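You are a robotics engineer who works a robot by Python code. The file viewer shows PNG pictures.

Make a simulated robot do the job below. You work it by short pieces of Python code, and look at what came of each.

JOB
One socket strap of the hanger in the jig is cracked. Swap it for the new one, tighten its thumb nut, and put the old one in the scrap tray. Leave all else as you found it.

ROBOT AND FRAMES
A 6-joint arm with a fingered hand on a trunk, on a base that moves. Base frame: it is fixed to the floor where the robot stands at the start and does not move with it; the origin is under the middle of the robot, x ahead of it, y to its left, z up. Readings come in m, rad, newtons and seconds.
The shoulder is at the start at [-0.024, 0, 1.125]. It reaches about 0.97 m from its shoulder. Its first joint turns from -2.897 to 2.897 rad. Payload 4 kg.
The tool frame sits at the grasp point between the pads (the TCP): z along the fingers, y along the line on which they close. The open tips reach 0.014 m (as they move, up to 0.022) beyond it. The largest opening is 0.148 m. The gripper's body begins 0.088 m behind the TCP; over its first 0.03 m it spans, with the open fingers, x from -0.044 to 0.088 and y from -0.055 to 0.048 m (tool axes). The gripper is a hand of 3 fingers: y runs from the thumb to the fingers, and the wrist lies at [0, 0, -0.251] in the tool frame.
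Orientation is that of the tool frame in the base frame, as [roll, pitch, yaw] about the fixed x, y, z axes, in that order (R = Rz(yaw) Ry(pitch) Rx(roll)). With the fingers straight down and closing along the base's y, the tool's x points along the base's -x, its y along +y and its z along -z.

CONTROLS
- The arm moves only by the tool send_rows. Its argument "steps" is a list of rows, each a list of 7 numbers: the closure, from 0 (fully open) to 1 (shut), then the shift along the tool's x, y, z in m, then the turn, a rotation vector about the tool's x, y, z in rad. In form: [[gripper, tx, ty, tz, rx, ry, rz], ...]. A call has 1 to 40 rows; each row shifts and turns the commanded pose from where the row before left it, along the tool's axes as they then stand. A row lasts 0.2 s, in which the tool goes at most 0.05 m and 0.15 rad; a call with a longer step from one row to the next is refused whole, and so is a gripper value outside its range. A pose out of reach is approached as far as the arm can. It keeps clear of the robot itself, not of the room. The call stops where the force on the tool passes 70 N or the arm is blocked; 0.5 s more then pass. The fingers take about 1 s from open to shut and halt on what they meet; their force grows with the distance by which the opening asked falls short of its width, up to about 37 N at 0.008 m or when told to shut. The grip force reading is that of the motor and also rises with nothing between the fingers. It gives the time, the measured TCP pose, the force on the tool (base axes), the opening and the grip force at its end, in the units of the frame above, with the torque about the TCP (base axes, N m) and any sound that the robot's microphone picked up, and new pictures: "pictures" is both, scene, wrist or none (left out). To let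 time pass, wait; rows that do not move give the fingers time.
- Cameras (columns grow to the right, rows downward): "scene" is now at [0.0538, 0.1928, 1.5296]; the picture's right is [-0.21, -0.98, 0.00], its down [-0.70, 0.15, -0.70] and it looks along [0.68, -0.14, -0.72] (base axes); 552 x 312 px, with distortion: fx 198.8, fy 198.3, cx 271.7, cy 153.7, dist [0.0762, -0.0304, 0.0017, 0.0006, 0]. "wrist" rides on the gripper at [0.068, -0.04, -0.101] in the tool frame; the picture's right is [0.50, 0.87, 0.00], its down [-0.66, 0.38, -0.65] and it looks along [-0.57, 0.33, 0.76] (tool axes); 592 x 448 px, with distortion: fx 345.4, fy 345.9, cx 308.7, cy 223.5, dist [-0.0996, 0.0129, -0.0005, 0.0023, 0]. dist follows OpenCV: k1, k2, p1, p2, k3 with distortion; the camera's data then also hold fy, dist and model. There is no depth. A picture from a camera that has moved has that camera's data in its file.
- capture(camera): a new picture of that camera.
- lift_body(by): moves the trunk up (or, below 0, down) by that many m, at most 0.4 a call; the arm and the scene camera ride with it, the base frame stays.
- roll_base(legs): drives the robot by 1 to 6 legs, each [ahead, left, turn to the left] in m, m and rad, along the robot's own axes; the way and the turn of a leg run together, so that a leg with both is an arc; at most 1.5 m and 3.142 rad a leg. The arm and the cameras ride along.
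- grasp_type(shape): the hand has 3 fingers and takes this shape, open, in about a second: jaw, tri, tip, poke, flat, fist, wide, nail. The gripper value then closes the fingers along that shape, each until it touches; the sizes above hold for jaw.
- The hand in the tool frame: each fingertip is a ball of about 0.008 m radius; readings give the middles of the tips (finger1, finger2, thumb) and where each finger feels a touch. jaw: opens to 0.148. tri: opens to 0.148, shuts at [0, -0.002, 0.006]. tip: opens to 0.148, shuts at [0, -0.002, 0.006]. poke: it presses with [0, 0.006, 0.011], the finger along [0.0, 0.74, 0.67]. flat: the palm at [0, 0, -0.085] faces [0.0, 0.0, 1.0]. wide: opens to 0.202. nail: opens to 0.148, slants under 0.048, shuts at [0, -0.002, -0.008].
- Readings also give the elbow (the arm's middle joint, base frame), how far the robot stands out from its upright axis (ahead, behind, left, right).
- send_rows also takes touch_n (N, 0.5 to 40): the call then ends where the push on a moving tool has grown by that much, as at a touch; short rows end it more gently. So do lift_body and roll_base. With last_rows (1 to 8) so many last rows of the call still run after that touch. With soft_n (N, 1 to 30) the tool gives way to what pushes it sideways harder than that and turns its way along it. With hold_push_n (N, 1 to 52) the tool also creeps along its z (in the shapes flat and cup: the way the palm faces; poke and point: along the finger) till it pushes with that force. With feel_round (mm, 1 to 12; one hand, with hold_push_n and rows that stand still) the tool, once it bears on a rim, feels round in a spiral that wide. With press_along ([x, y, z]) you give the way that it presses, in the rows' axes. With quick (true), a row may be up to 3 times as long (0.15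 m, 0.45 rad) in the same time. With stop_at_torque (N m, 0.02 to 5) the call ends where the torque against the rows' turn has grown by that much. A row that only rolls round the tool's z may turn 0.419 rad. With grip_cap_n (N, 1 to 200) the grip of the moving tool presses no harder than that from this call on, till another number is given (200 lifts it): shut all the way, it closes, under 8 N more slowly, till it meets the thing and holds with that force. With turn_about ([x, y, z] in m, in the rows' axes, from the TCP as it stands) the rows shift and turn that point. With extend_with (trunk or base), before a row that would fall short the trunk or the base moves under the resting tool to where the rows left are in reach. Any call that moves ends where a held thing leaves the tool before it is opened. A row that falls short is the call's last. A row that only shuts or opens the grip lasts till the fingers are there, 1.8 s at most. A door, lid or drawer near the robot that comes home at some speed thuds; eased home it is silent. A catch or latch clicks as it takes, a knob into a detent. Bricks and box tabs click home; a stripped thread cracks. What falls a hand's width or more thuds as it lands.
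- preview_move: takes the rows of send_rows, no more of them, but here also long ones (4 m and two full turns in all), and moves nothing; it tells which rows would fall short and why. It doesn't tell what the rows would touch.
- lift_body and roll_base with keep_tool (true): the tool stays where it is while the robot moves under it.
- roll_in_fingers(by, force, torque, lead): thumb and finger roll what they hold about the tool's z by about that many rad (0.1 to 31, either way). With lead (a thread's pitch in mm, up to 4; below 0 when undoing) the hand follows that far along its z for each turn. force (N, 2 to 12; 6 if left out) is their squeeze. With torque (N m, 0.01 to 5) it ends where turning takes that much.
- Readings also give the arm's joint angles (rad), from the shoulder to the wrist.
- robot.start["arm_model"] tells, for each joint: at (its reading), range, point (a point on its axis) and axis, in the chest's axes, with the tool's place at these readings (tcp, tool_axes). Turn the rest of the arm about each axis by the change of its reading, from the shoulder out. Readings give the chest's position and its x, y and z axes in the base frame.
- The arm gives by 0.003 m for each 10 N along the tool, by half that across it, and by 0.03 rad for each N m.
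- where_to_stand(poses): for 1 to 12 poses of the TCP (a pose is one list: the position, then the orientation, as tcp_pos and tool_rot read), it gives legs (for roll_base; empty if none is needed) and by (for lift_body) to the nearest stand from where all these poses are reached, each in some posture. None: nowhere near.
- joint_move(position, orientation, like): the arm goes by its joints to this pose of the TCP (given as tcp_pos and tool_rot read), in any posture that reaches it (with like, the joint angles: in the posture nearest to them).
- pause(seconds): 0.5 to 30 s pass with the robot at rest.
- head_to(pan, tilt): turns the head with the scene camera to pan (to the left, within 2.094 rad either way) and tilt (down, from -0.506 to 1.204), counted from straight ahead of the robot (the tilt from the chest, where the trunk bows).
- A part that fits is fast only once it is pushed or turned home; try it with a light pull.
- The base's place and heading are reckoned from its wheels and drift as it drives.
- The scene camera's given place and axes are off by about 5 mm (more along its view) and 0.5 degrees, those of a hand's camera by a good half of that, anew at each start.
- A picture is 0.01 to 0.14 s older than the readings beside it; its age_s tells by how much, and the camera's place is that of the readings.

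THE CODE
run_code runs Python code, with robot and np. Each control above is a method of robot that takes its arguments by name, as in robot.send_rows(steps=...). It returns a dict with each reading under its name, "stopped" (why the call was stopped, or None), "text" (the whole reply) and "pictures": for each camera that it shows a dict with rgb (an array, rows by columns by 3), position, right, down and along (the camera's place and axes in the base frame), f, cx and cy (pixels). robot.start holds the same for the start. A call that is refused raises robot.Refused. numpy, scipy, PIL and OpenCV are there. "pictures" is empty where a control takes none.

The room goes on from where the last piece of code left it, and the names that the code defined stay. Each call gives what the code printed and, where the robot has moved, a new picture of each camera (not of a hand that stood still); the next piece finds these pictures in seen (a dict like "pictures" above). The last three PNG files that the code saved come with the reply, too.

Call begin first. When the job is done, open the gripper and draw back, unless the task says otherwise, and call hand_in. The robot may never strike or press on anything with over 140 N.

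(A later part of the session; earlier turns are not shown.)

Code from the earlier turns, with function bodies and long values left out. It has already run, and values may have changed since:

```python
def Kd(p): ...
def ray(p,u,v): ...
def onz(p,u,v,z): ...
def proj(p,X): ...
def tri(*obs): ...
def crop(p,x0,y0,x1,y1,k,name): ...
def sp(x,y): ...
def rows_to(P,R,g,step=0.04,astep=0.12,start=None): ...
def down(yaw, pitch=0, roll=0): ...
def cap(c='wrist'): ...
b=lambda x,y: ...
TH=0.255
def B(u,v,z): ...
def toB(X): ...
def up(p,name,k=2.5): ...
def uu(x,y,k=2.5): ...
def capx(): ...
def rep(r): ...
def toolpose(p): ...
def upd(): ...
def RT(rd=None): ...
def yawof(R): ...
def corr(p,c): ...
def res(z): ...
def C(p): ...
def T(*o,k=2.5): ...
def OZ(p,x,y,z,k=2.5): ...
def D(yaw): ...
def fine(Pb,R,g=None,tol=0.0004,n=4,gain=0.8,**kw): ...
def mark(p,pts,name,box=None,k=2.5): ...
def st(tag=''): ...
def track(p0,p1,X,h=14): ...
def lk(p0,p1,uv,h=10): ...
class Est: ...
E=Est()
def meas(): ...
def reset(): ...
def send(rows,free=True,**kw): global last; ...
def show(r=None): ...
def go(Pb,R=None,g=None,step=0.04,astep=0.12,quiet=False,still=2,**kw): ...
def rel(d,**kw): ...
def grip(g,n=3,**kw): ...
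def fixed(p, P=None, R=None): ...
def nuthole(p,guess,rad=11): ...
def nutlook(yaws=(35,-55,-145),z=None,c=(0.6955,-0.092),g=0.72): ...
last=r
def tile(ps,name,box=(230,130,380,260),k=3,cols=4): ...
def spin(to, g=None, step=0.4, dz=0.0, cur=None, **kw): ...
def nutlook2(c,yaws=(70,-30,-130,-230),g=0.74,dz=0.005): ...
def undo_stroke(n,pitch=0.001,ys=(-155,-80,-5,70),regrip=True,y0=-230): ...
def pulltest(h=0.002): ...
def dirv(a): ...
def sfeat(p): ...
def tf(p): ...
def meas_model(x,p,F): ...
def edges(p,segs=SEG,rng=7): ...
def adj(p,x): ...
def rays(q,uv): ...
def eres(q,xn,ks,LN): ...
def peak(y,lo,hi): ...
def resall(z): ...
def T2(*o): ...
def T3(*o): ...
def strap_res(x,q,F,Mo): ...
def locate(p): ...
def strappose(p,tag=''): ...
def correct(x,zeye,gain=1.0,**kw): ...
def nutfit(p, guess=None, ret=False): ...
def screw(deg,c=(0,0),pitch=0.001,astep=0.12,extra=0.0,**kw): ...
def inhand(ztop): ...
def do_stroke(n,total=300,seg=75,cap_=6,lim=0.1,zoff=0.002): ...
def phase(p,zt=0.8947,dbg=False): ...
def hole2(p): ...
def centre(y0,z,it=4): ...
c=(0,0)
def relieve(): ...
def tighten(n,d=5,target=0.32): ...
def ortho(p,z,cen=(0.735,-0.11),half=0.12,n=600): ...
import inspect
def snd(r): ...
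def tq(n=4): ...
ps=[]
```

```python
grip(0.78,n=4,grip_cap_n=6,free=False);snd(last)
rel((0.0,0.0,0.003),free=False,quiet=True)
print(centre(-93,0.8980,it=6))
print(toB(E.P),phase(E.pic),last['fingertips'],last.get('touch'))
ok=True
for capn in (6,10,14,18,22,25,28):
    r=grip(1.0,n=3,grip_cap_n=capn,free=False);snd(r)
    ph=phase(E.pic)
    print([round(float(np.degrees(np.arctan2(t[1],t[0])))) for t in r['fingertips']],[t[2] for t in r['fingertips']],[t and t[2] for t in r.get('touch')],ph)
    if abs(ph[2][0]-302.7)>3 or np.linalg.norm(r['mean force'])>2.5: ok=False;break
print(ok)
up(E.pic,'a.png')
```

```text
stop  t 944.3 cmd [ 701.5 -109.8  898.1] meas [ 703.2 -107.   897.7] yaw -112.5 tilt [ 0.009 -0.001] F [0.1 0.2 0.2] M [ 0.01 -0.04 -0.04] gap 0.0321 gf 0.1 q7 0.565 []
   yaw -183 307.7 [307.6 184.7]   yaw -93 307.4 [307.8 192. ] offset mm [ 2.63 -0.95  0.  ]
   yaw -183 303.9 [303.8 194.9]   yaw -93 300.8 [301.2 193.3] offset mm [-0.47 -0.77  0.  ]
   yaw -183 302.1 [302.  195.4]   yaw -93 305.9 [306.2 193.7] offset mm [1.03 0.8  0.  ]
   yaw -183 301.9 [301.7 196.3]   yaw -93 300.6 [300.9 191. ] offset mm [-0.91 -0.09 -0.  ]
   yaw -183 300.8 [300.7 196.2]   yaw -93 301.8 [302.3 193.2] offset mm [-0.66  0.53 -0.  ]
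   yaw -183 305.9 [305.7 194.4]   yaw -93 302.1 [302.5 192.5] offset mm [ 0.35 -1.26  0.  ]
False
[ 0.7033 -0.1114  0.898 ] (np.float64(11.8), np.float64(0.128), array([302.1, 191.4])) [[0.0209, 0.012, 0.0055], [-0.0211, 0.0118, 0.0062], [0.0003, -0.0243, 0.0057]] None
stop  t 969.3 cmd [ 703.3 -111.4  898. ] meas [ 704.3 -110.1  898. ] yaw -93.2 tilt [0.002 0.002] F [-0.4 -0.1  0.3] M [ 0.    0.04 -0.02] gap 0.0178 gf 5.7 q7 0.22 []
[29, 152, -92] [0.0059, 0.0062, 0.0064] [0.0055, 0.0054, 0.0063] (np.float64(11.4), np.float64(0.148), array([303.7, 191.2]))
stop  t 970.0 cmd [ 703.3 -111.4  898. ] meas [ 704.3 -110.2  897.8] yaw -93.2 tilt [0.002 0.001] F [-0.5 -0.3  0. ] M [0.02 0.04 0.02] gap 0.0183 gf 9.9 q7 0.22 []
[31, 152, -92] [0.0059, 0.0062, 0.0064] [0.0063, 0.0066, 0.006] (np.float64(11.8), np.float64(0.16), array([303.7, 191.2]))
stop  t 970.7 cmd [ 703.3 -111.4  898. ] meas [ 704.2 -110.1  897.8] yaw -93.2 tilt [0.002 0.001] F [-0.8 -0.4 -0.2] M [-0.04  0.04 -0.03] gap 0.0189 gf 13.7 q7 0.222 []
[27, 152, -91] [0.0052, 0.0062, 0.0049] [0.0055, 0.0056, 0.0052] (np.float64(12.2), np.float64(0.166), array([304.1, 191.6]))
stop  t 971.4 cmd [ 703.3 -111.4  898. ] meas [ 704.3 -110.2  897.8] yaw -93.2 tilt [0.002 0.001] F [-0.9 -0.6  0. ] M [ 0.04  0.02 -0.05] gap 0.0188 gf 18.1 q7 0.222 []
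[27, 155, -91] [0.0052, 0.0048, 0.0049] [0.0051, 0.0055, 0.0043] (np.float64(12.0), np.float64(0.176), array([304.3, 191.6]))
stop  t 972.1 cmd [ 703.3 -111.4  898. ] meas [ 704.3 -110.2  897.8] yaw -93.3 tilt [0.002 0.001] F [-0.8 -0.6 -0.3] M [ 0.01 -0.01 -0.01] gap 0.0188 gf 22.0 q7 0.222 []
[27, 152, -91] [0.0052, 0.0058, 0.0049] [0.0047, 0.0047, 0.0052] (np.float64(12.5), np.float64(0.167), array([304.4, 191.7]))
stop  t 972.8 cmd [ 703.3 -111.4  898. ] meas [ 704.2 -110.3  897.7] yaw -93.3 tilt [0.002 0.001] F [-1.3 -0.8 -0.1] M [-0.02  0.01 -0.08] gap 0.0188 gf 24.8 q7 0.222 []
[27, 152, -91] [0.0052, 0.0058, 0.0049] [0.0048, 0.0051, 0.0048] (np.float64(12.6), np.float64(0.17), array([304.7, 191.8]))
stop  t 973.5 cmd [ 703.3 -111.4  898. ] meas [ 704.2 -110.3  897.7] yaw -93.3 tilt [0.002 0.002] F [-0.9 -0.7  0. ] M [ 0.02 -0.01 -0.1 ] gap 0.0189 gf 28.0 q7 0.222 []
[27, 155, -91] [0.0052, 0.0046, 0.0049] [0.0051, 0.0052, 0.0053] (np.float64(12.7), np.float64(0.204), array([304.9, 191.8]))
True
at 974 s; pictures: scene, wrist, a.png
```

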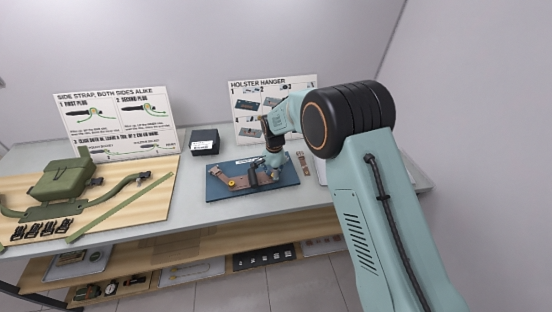

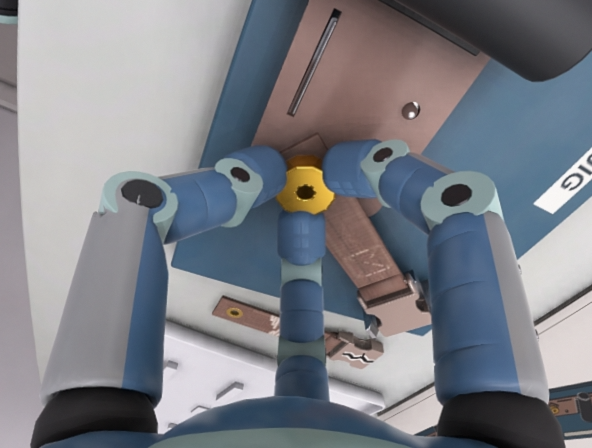

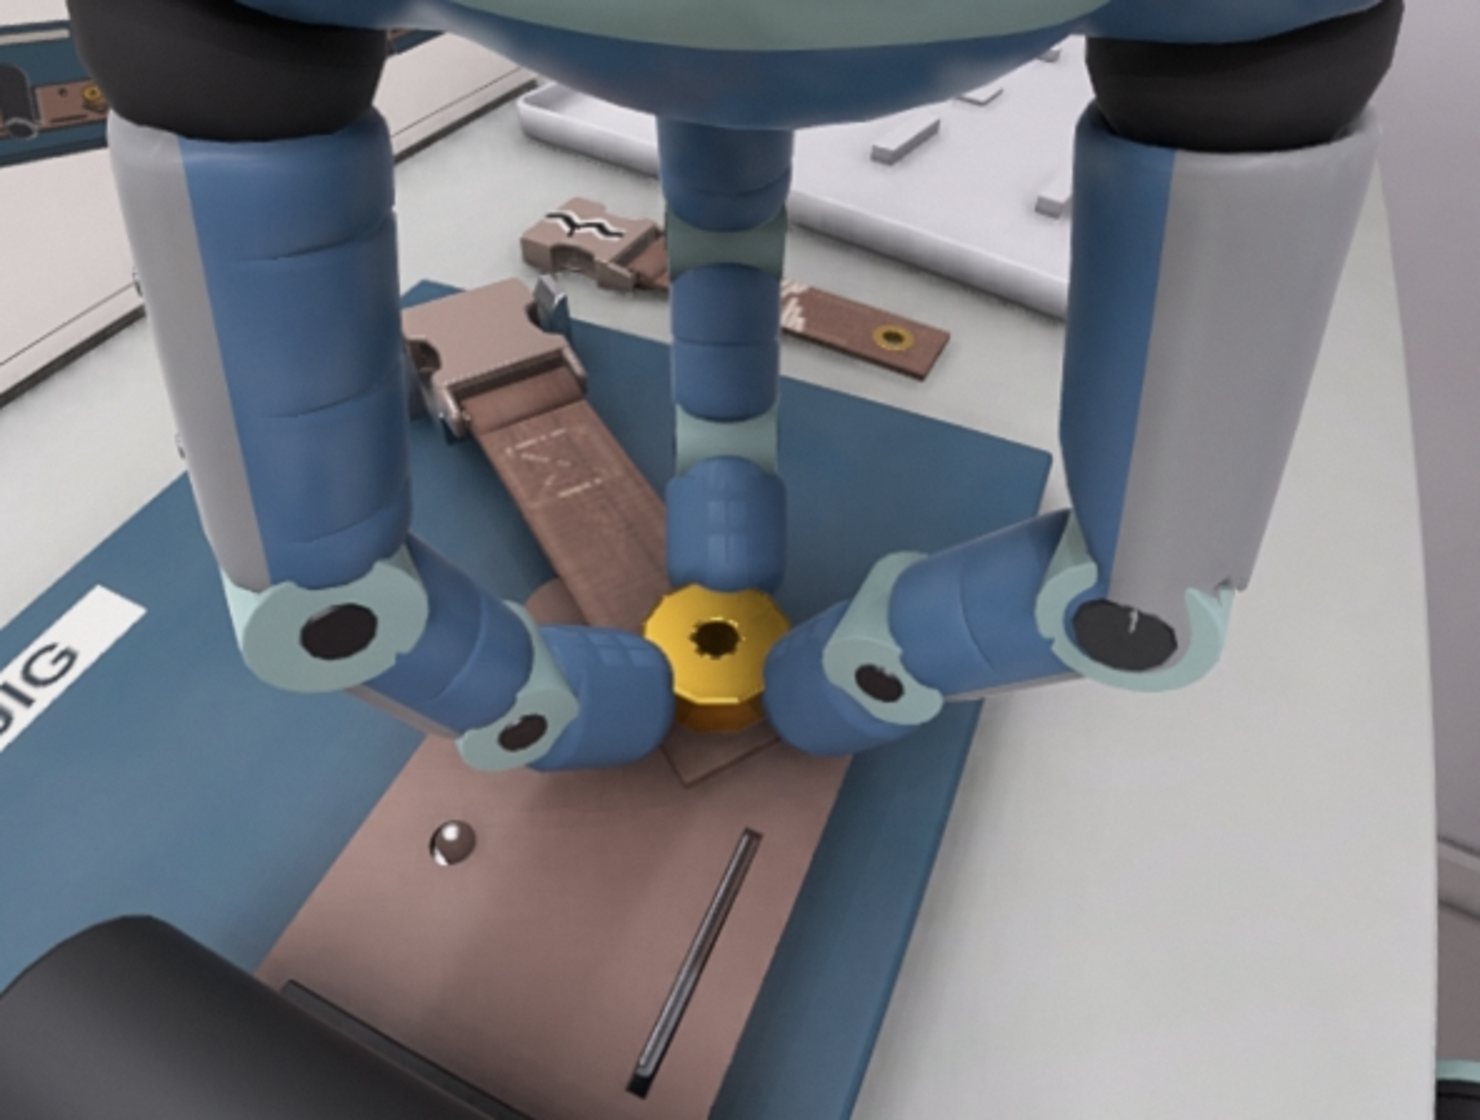

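```python
def st(d,astep=0.06):
    r=screw(d,c=c,pitch=0.001,astep=astep);snd(r);ps.append(E.pic);ph=phase(E.pic)
    F=toB(r['mean force']);tz=[t[2] if t else None for t in (r.get('touch') or [])]
    ang=[round(float(np.degrees(np.arctan2(t[1],t[0])))) for t in r['fingertips']]
    print('yaw %.1f tq %.3f'%(np.degrees(yawof(toolpose(E.pic)[1])-TH),r['moment'][2]),'nut',float(ph[0]),ph[2],'F',F.round(1),'touch z',tz,'tips z',[t[2] for t in r['fingertips']],ang,r['grasp_force'],r['stopped'] or '')
    return r,ph,F
ps=[]
for d in (8,6,6,6,6,6):
    r,ph,F=st(d)
    if r['stopped'] or r['moment'][2]>0.31 or np.linalg.norm(F[:2])>4 or abs(ph[2][0]-303.5)>4.5: break
up(E.pic,'a.png')
```

```text
yaw -100.9 tq 0.040 nut 11.4 [305.8 190. ] F [-2.9 -1.6  0.1] touch z [0.0047, 0.0054, 0.0049] tips z [0.0049, 0.0058, 0.0049] [25, 144, -91] 27.6 
yaw -106.7 tq 0.110 nut 10.5 [306.6 190. ] F [-2.2 -2.4 -0. ] touch z [0.0056, 0.005, 0.0052] tips z [0.0052, 0.0058, 0.005] [19, 144, -92] 28.1 
yaw -112.6 tq 0.260 nut 5.5 [306.7 190.1] F [-4.4 -1.2 -0.1] touch z [0.0045, 0.0051, 0.0048] tips z [0.0055, 0.0049, 0.005] [21, 147, -92] 28.1
at 978 s; pictures: scene, wrist, a.png
```

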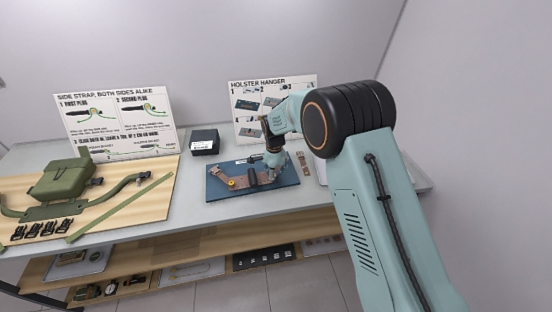

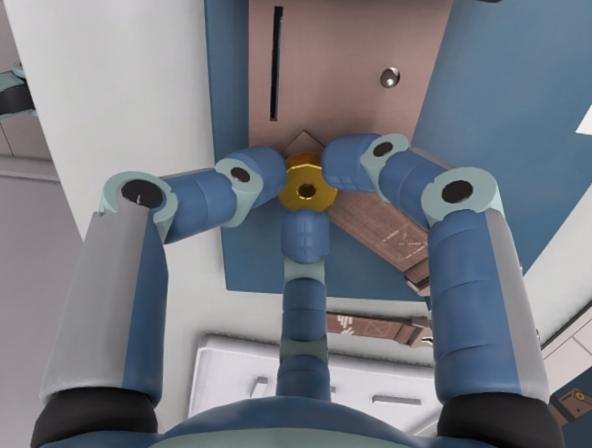

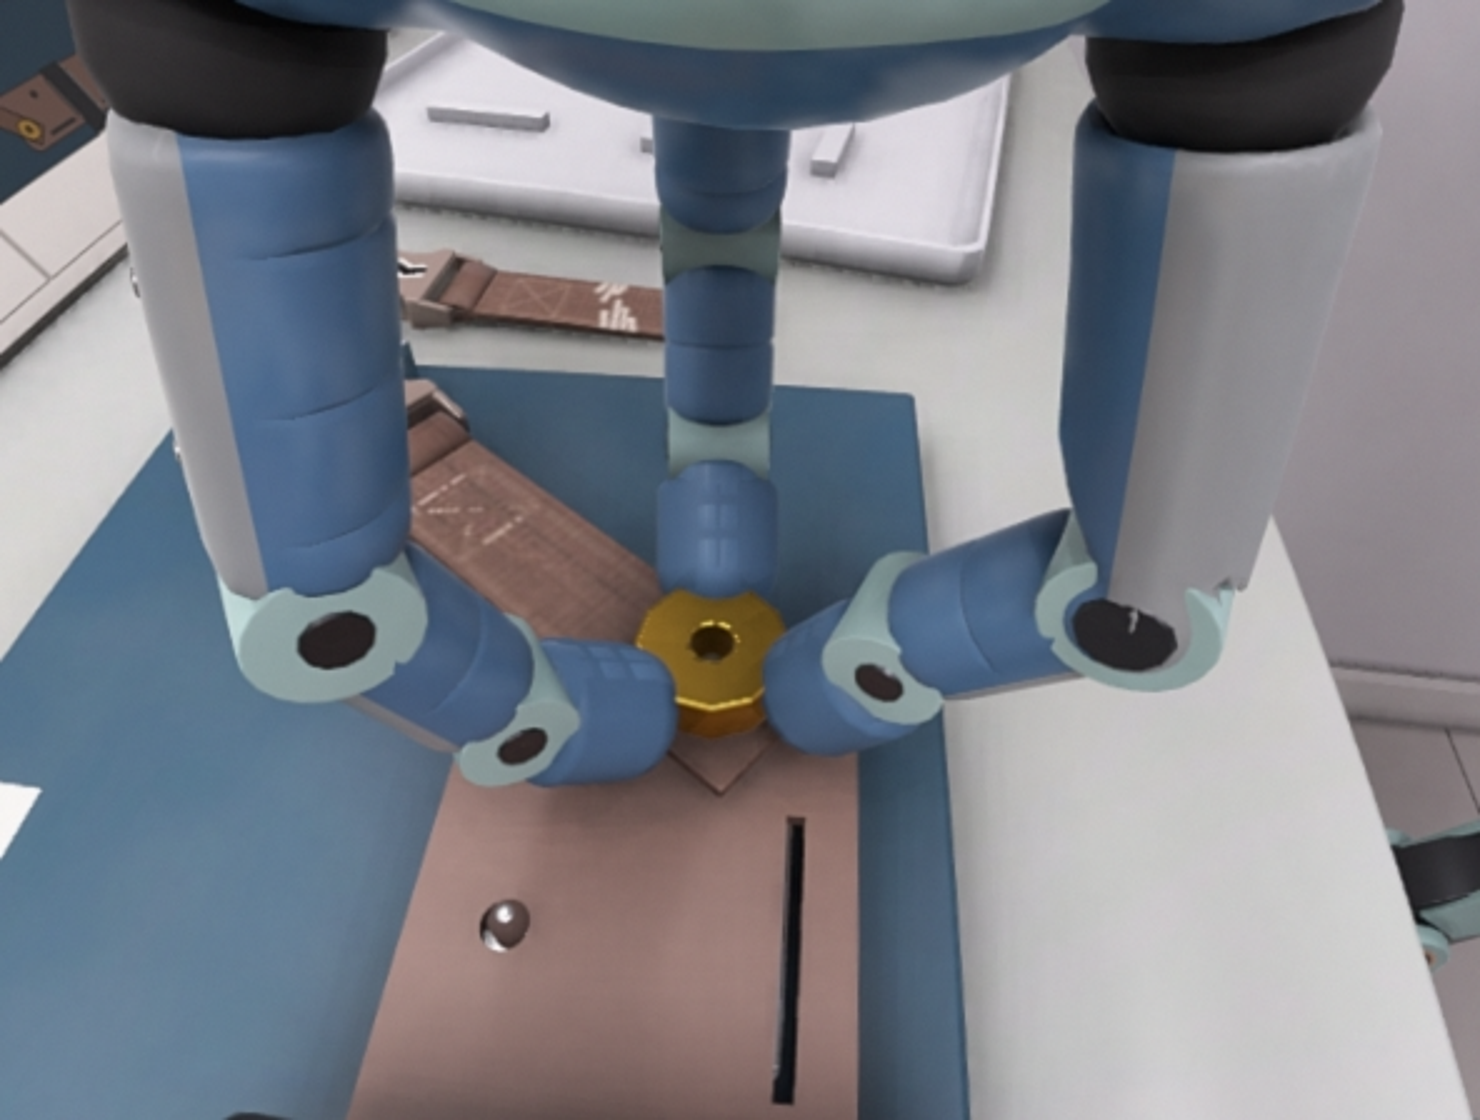

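```python
print(tq(2))
relieve();relieve()
for d in (6,6,6,6):
    r,ph,F=st(d);m=tq(2);print('    mean',m)
    if r['stopped'] or m>0.29 or np.linalg.norm(F[:2])>5 or abs(ph[2][0]-304)>5: break
    relieve()
up(E.pic,'a.png')
```

```text
0.245
   relieve [-4.5 -0.2 -0.3] -> [-4.2  0.2 -0. ]
   relieve [-4.   0.4 -0.1] -> [-2.2  0.3  0.2]
yaw -118.4 tq 0.220 nut -4.0 [307.3 192.3] F [-2.6  1.1 -0.2] touch z [0.0051, 0.0049, 0.0058] tips z [0.0047, 0.0052, 0.005] [28, 152, -92] 27.6 
    mean 0.195
   relieve [-2.9  0.7  0.2] -> [-2.7  0.8 -0.1]
yaw -124.4 tq 0.260 nut -2.1 [309.1 191.5] F [-4.  -0.1  0. ] touch z [0.0047, 0.005, 0.0052] tips z [0.0042, 0.0046, 0.005] [26, 143, -92] 28.0 
    mean 0.255
at 989 s; pictures: scene, wrist, a.png
```

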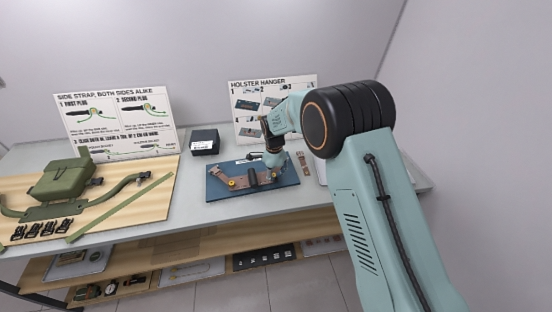

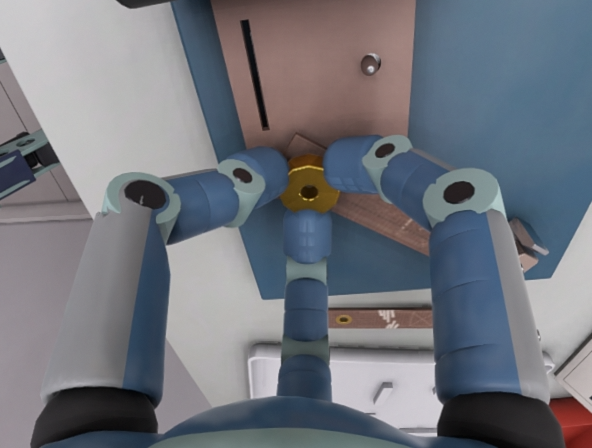

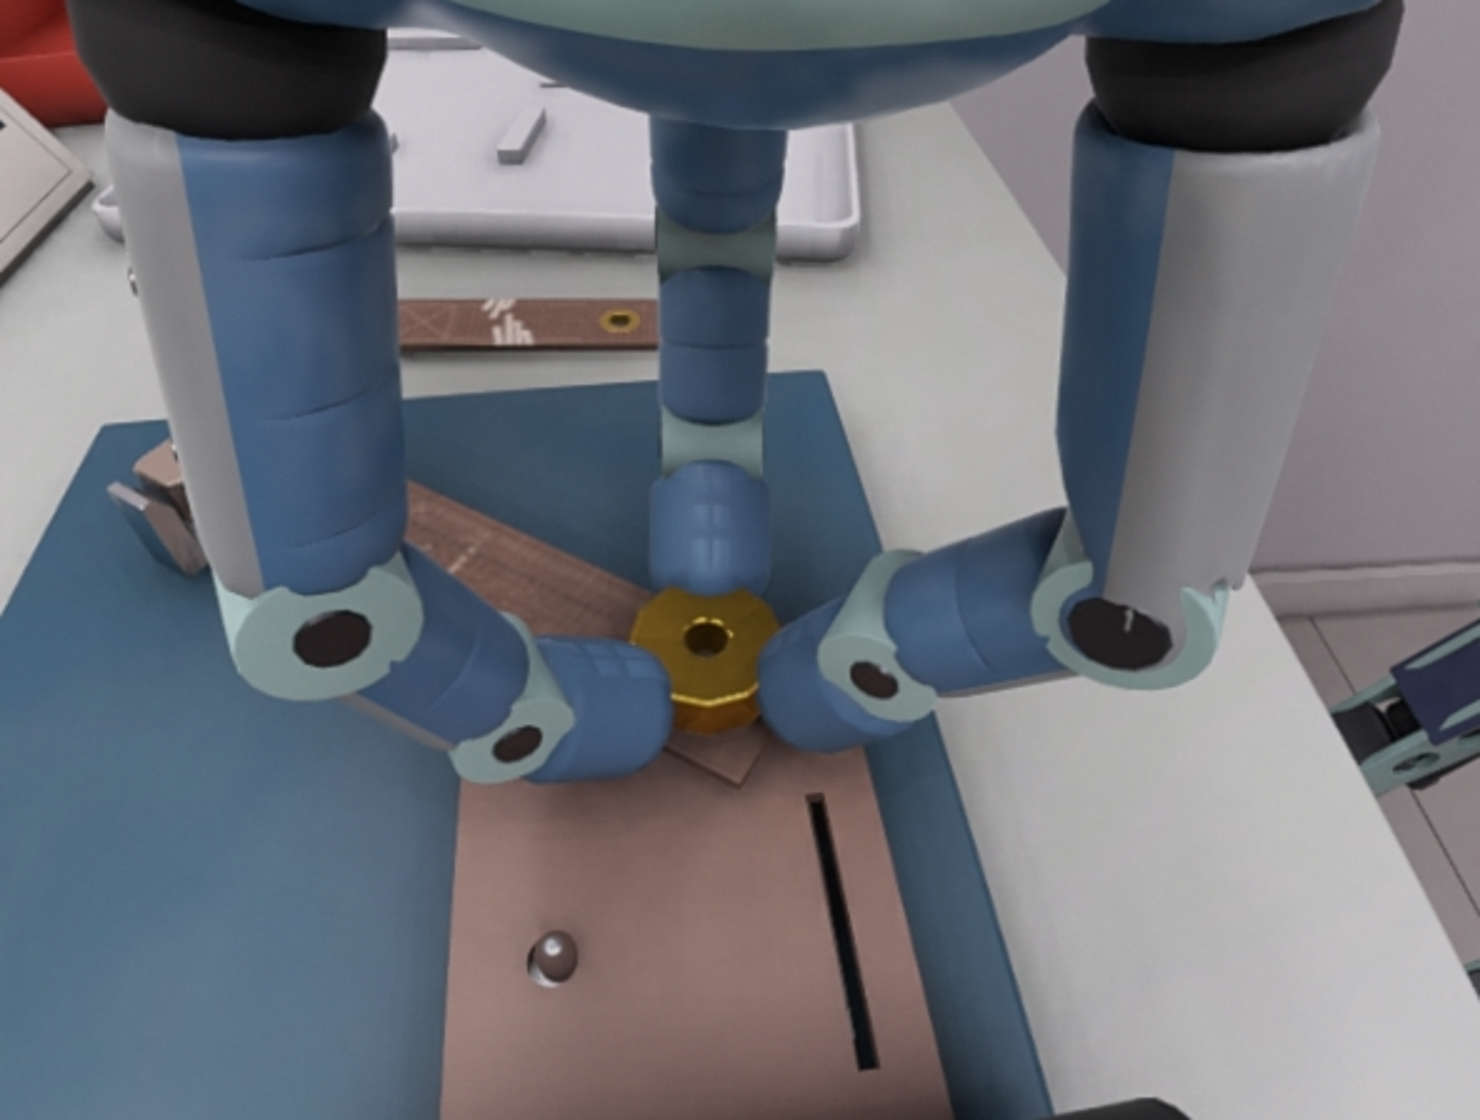

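```python
screw(-5,c=c,pitch=0.0,astep=0.045)
grip(0.78,n=4,grip_cap_n=6,free=False);snd(last)
rel((0.0,0.0,0.003),free=False,quiet=True)
spin(-105,free=False)
print(phase(E.pic))
print(centre(-106,0.8980,it=5))
print(toB(E.P),phase(E.pic))
up(E.pic,'a.png')
```

```text
stop  t 992.4 cmd [ 701.8 -111.2  897.9] meas [ 703.  -110.5  896.4] yaw -120.2 tilt [-0.002 -0.003] F [-0.8  0.2  0.2] M [-0.   -0.01 -0.03] gap 0.0336 gf 0.1 q7 0.696 []
(np.float64(-2.3), np.float64(0.146), array([307.1, 187.2]))
   yaw -196 300.5 [300.4 186. ]   yaw -106 306.3 [306.6 186.7] offset mm [1.19 1.22 0.  ]
   yaw -196 302.0 [301.9 191.8]   yaw -106 303.6 [303.9 192.4] offset mm [0.28 0.36 0.  ]
True
[ 0.7028 -0.1101  0.898 ] (np.float64(-2.3), np.float64(0.131), array([303.9, 192.4]))
at 1001 s; pictures: scene, wrist, a.png
```

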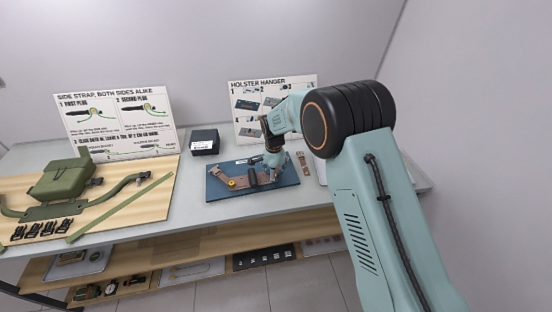

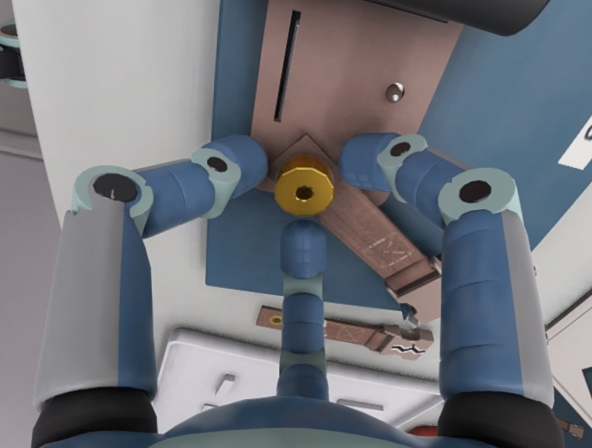

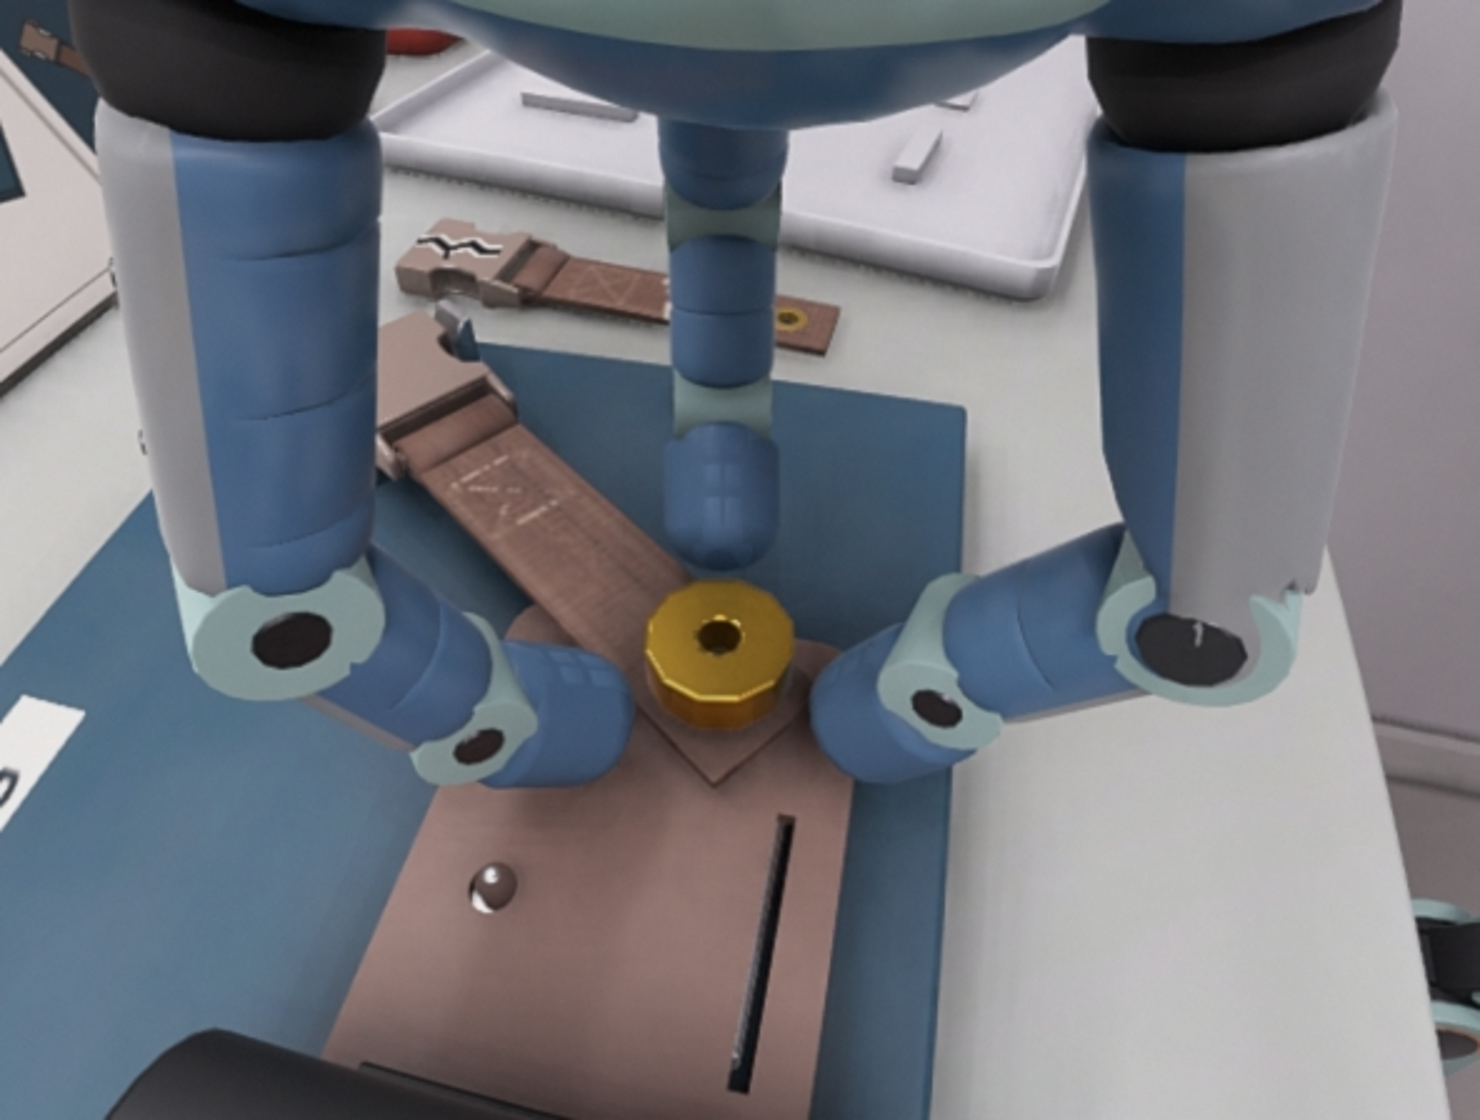

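```python
ok=True
for capn in (6,10,14,18,22,26,29):
    r=grip(1.0,n=3,grip_cap_n=capn,free=False);snd(r)
    ph=phase(E.pic)
    print([round(float(np.degrees(np.arctan2(t[1],t[0])))) for t in r['fingertips']],[t[2] for t in r['fingertips']],[t and t[2] for t in r.get('touch')],ph)
    if abs(ph[2][0]-302.7)>3.5 or np.linalg.norm(r['mean force'])>2.5: ok=False;break
print(ok)
ps=[]
if ok:
    for d in (8,6,5,5,5,5,5,5):
        r,ph,F=st(d);m=(r['moment'][2]+tq(1))/2;print('   mean',m)
        if r['stopped'] or m>0.29 or np.linalg.norm(F[:2])>5 or abs(ph[2][0]-303.5)>5: break
        relieve()
up(E.pic,'a.png')
```

```text
stop  t 1002.1 cmd [ 702.8 -110.1  898. ] meas [ 703.5 -108.6  899. ] yaw -105.9 tilt [0.002 0.003] F [ 0.1 -0.1  0.4] M [-0.01  0.01 -0.01] gap 0.0191 gf 4.6 q7 0.443 []
[30, 153, -90] [0.0062, 0.0067, 0.0055] [0.0062, 0.0055, 0.0063] (np.float64(-2.6), np.float64(0.144), array([302.9, 193.1]))
stop  t 1003.2 cmd [ 702.8 -110.1  898. ] meas [ 703.5 -108.6  899. ] yaw -105.9 tilt [0.002 0.003] F [ 0.2 -0.1  0.1] M [ 0.    0.   -0.03] gap 0.0189 gf 9.6 q7 0.443 []
[30, 153, -90] [0.0059, 0.0064, 0.0055] [0.0062, 0.0062, 0.0055] (np.float64(-2.4), np.float64(0.136), array([302.8, 193.3]))
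stop  t 1003.9 cmd [ 702.8 -110.1  898. ] meas [ 703.5 -108.6  899. ] yaw -105.9 tilt [0.002 0.003] F [-0.  -0.2 -0.1] M [ 0.   -0.03  0.02] gap 0.0193 gf 13.9 q7 0.443 []
[32, 150, -91] [0.0043, 0.0053, 0.0047] [0.005, 0.0047, 0.0052] (np.float64(-1.9), np.float64(0.148), array([302.7, 193.5]))
stop  t 1004.6 cmd [ 702.8 -110.1  898. ] meas [ 703.5 -108.6  899. ] yaw -105.9 tilt [0.002 0.003] F [ 0.   0.  -0.2] M [-0.01 -0.02  0.  ] gap 0.0193 gf 17.8 q7 0.443 []
[32, 148, -91] [0.0043, 0.0046, 0.0047] [0.0053, 0.0053, 0.0049] (np.float64(-2.3), np.float64(0.136), array([303.2, 193.7]))
stop  t 1005.3 cmd [ 702.8 -110.1  898. ] meas [ 703.4 -108.7  899. ] yaw -105.9 tilt [0.002 0.003] F [-0.  -0.3 -0. ] M [-0.    0.02  0.  ] gap 0.0194 gf 22.4 q7 0.443 []
[32, 148, -91] [0.0043, 0.0046, 0.0047] [0.005, 0.0042, 0.0054] (np.float64(-1.7), np.float64(0.149), array([303.3, 193.6]))
stop  t 1006.0 cmd [ 702.8 -110.1  898. ] meas [ 703.5 -108.7  898.9] yaw -106.0 tilt [0.003 0.003] F [-0.  -0.5  0.2] M [ 0.    0.   -0.02] gap 0.0197 gf 26.0 q7 0.443 []
[32, 148, -91] [0.0043, 0.0046, 0.0047] [0.0054, 0.0054, 0.0045] (np.float64(-1.8), np.float64(0.159), array([303.8, 194. ]))
stop  t 1006.7 cmd [ 702.8 -110.1  898. ] meas [ 703.5 -108.7  898.9] yaw -105.9 tilt [0.003 0.003] F [-0.2 -0.9  0.2] M [-0.01 -0.04  0.02] gap 0.0195 gf 29.1 q7 0.443 []
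[32, 148, -91] [0.0043, 0.0046, 0.0047] [0.0048, 0.0051, 0.0049] (np.float64(-1.9), np.float64(0.153), array([303.9, 194. ]))
True
yaw -113.6 tq 0.070 nut -3.2 [305.2 192.7] F [-1.4 -1.1  0.1] touch z [0.0048, 0.0052, 0.0044] tips z [0.0046, 0.0051, 0.0046] [22, 152, -89] 29.2 
   mean 0.05500000000000001
yaw -119.7 tq 0.130 nut -2.8 [307.1 192.7] F [-3.4 -2.4 -0.1] touch z [0.0057, 0.0047, 0.0041] tips z [0.0046, 0.0051, 0.004] [22, 145, -92] 29.5 
   mean 0.14
   relieve [-2.9 -2.   0. ] -> [-0.9 -0.3  0.1]
yaw -124.5 tq 0.280 nut -8.4 [306.9 192.9] F [-2.5  2.5 -0.2] touch z [0.0051, 0.0048, 0.005] tips z [0.0048, 0.0056, 0.0045] [27, 152, -93] 29.0 
   mean 0.28
   relieve [-2.7  2.7 -0.2] -> [-1.5  1.3  0.1]
yaw -129.3 tq 0.250 nut -13.5 [307.1 193.6] F [-1.2  0.9 -0. ] touch z [0.0047, 0.0046, 0.0052] tips z [0.005, 0.0051, 0.0049] [30, 151, -91] 28.8 
   mean 0.27
yaw -134.5 tq 0.340 nut 12.5 [306.9 193.4] F [-2.6  2.4 -0.2] touch z [0.0048, 0.0051, 0.0048] tips z [0.005, 0.0051, 0.0049] [30, 151, -91] 29.5 
   mean 0.315
at 1021 s; pictures: scene, wrist, a.png
```

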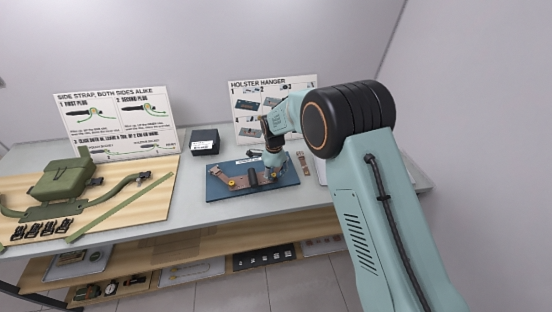

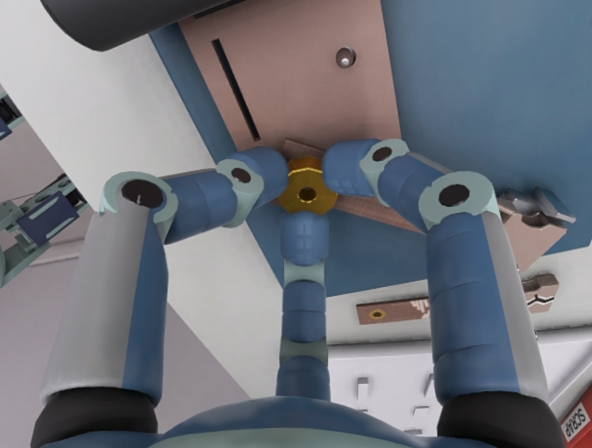

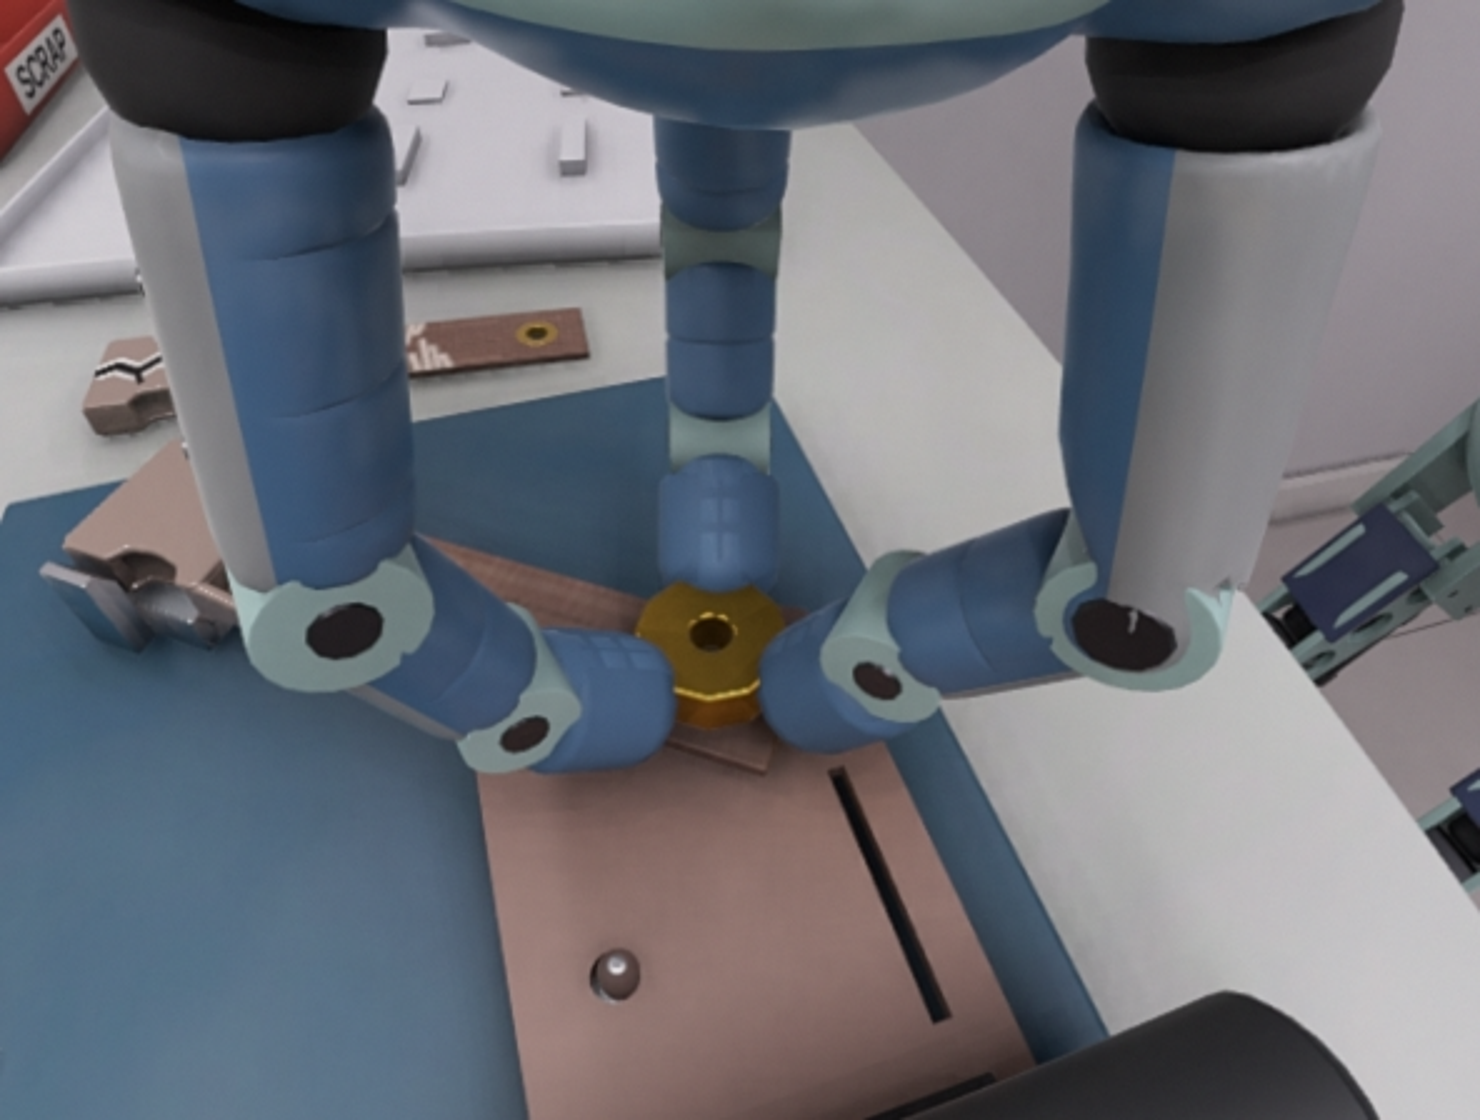

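```python
screw(-4,c=c,pitch=0.0,astep=0.045);snd(last)
grip(0.78,n=4,grip_cap_n=6,free=False);snd(last)
print(phase(E.pic))
rel((0,0,0.012),free=False,quiet=True,step=0.006)
grip(0.3,n=4)
go((0.70,-0.11,0.96),D(-90),step=0.02)
pa=cap('wrist');up(pa,'a.png')
go((0.70,-0.06,0.99),D(-30),step=0.02)
pb=cap('wrist');up(pb,'b.png')
```

```text
stop  t 1024.2 cmd [ 702.1 -110.   897.9] meas [ 702.  -109.2  899.2] yaw -130.9 tilt [0.001 0.001] F [-0.6  0.3 -0.1] M [-0.01 -0.02  0.  ] gap 0.0321 gf 0.1 q7 0.881 []
(np.float64(13.7), np.float64(0.139), array([305.7, 191.4]))
stop  t 1026.9 cmd [ 702.1 -110.   909.9] meas [ 703.2 -108.4  911. ] yaw -130.9 tilt [0.002 0.002] F [-0.1  0.   0. ] M [ 0.02 -0.03  0.02] gap 0.1031 gf 0.2 q7 0.881 []
stop  t 1028.6 cmd [ 700.4 -110.   960.3] meas [ 701.2 -109.9  960.8] yaw -90.0 tilt [0.006 0.003] F [-0.1  0.   0.1] M [-0.   -0.01 -0.04] gap 0.1031 gf 0.1 q7 0.162 []
stop  t 1030.9 cmd [700.  -59.7 989.3] meas [699.9 -59.1 987.9] yaw -29.7 tilt [-0.002 -0.002] F [ 0.4 -0.2  0.4] M [ 0.05 -0.01  0.02] gap 0.1031 gf 0.0 q7 -0.787 []
at 1031 s; pictures: scene, wrist, a.png, b.png
```

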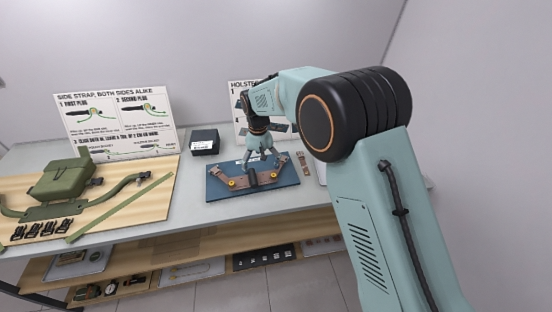

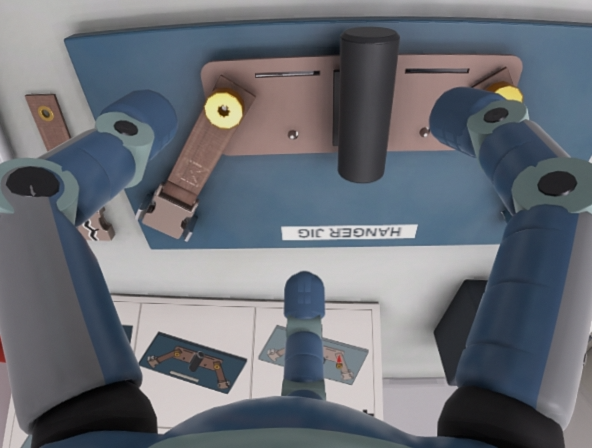

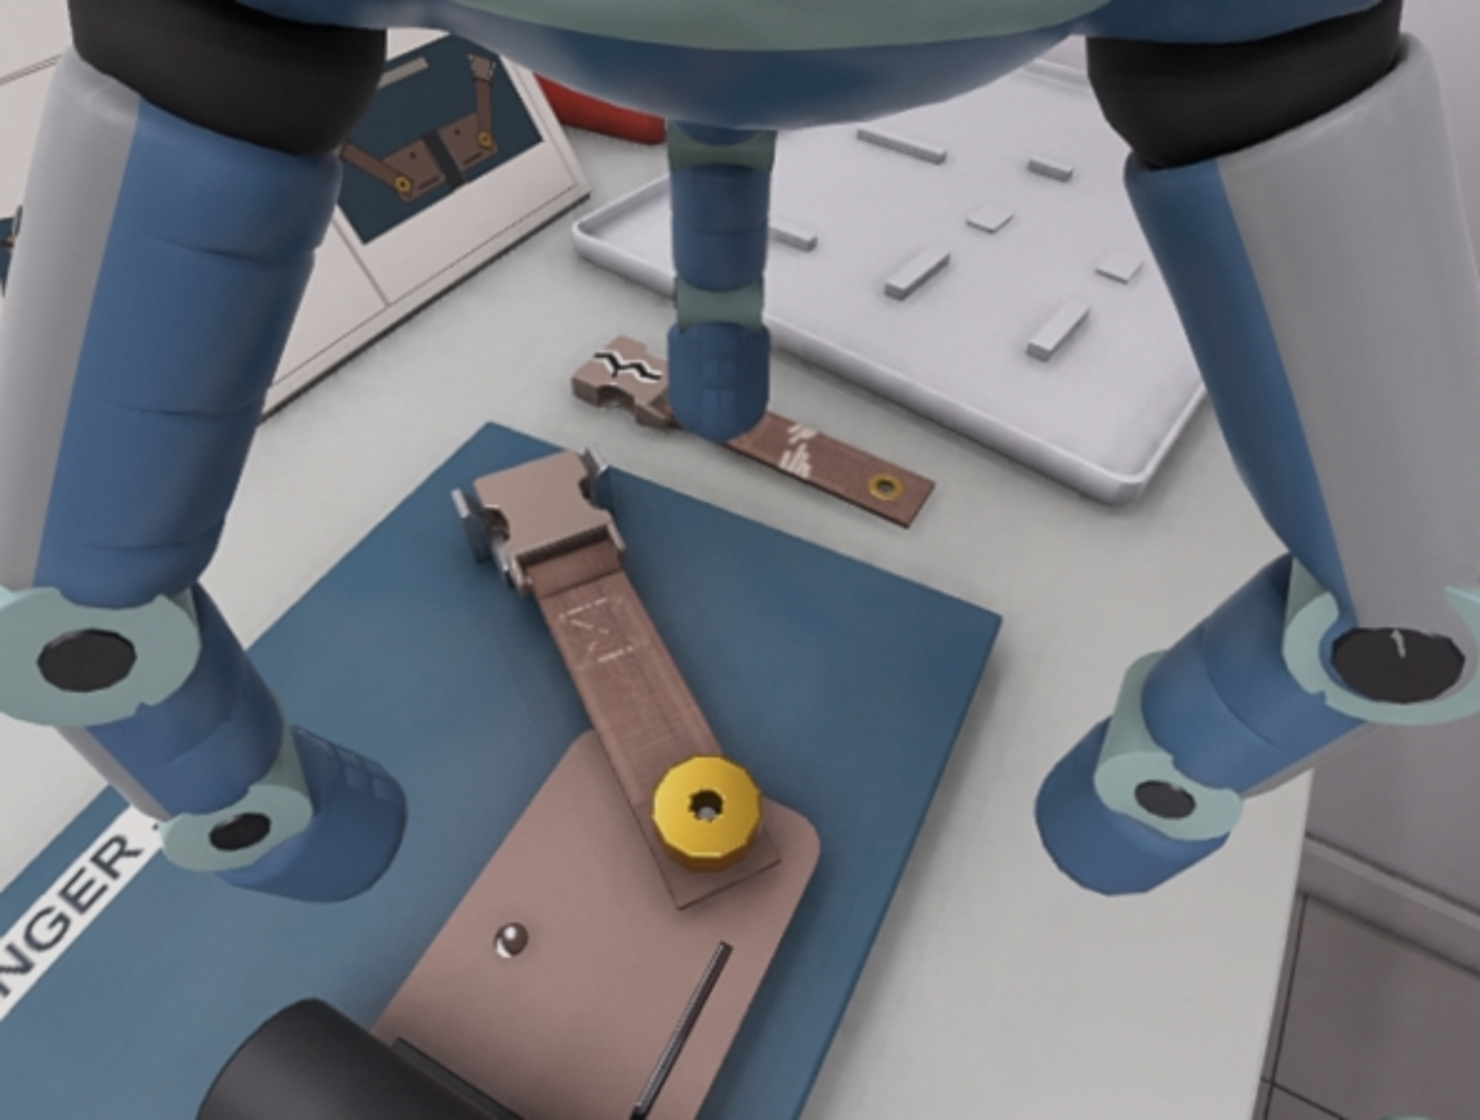

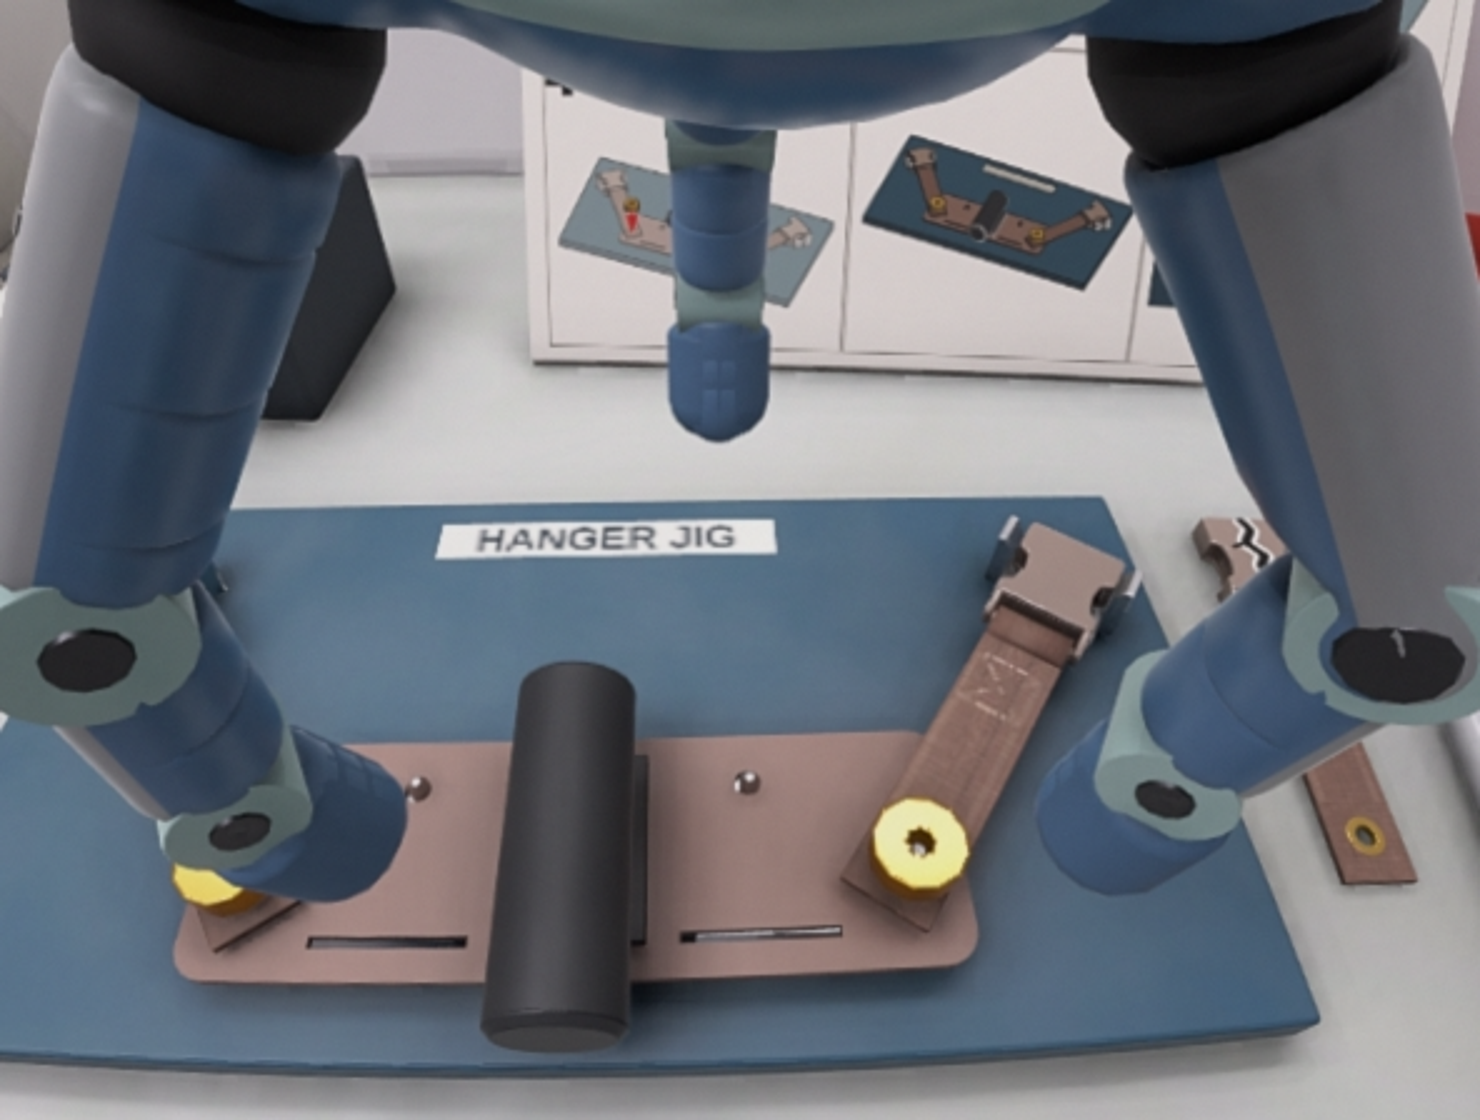

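```python
go((0.74,-0.02,1.03),D(-30),g=0.0,step=0.02)
pc=cap('wrist');up(pc,'a.png')
go((0.63,-0.02,0.98),D(-30),g=0.0,step=0.02)
pd=cap('wrist');up(pd,'b.png')
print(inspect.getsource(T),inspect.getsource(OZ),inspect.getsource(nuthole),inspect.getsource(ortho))
```

```text
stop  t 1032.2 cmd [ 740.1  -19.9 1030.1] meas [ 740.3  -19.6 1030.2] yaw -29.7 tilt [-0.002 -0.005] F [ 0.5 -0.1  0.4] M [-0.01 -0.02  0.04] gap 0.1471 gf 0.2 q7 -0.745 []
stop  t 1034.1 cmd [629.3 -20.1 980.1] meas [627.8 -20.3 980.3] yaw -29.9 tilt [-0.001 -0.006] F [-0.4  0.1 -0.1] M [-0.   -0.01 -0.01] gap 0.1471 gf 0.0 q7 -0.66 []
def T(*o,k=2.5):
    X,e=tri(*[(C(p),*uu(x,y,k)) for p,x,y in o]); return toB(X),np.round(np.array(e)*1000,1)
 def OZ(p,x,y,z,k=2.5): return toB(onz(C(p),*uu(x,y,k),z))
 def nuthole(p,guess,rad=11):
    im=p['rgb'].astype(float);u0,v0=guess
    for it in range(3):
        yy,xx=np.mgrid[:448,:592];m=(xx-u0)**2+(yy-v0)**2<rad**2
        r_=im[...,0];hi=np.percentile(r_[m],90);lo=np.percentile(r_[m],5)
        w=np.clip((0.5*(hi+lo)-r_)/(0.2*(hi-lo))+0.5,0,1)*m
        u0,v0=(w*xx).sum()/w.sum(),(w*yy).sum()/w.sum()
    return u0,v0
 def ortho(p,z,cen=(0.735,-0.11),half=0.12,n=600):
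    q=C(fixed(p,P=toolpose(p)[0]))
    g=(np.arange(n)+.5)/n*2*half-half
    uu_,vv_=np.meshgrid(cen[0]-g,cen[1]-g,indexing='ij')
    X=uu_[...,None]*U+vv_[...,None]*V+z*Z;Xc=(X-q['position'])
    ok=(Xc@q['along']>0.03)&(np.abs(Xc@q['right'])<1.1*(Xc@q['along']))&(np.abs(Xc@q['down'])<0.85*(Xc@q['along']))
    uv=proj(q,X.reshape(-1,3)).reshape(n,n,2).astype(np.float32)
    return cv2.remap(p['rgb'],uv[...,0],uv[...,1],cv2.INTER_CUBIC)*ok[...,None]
at 1034 s; pictures: scene, wrist, a.png, b.png
```

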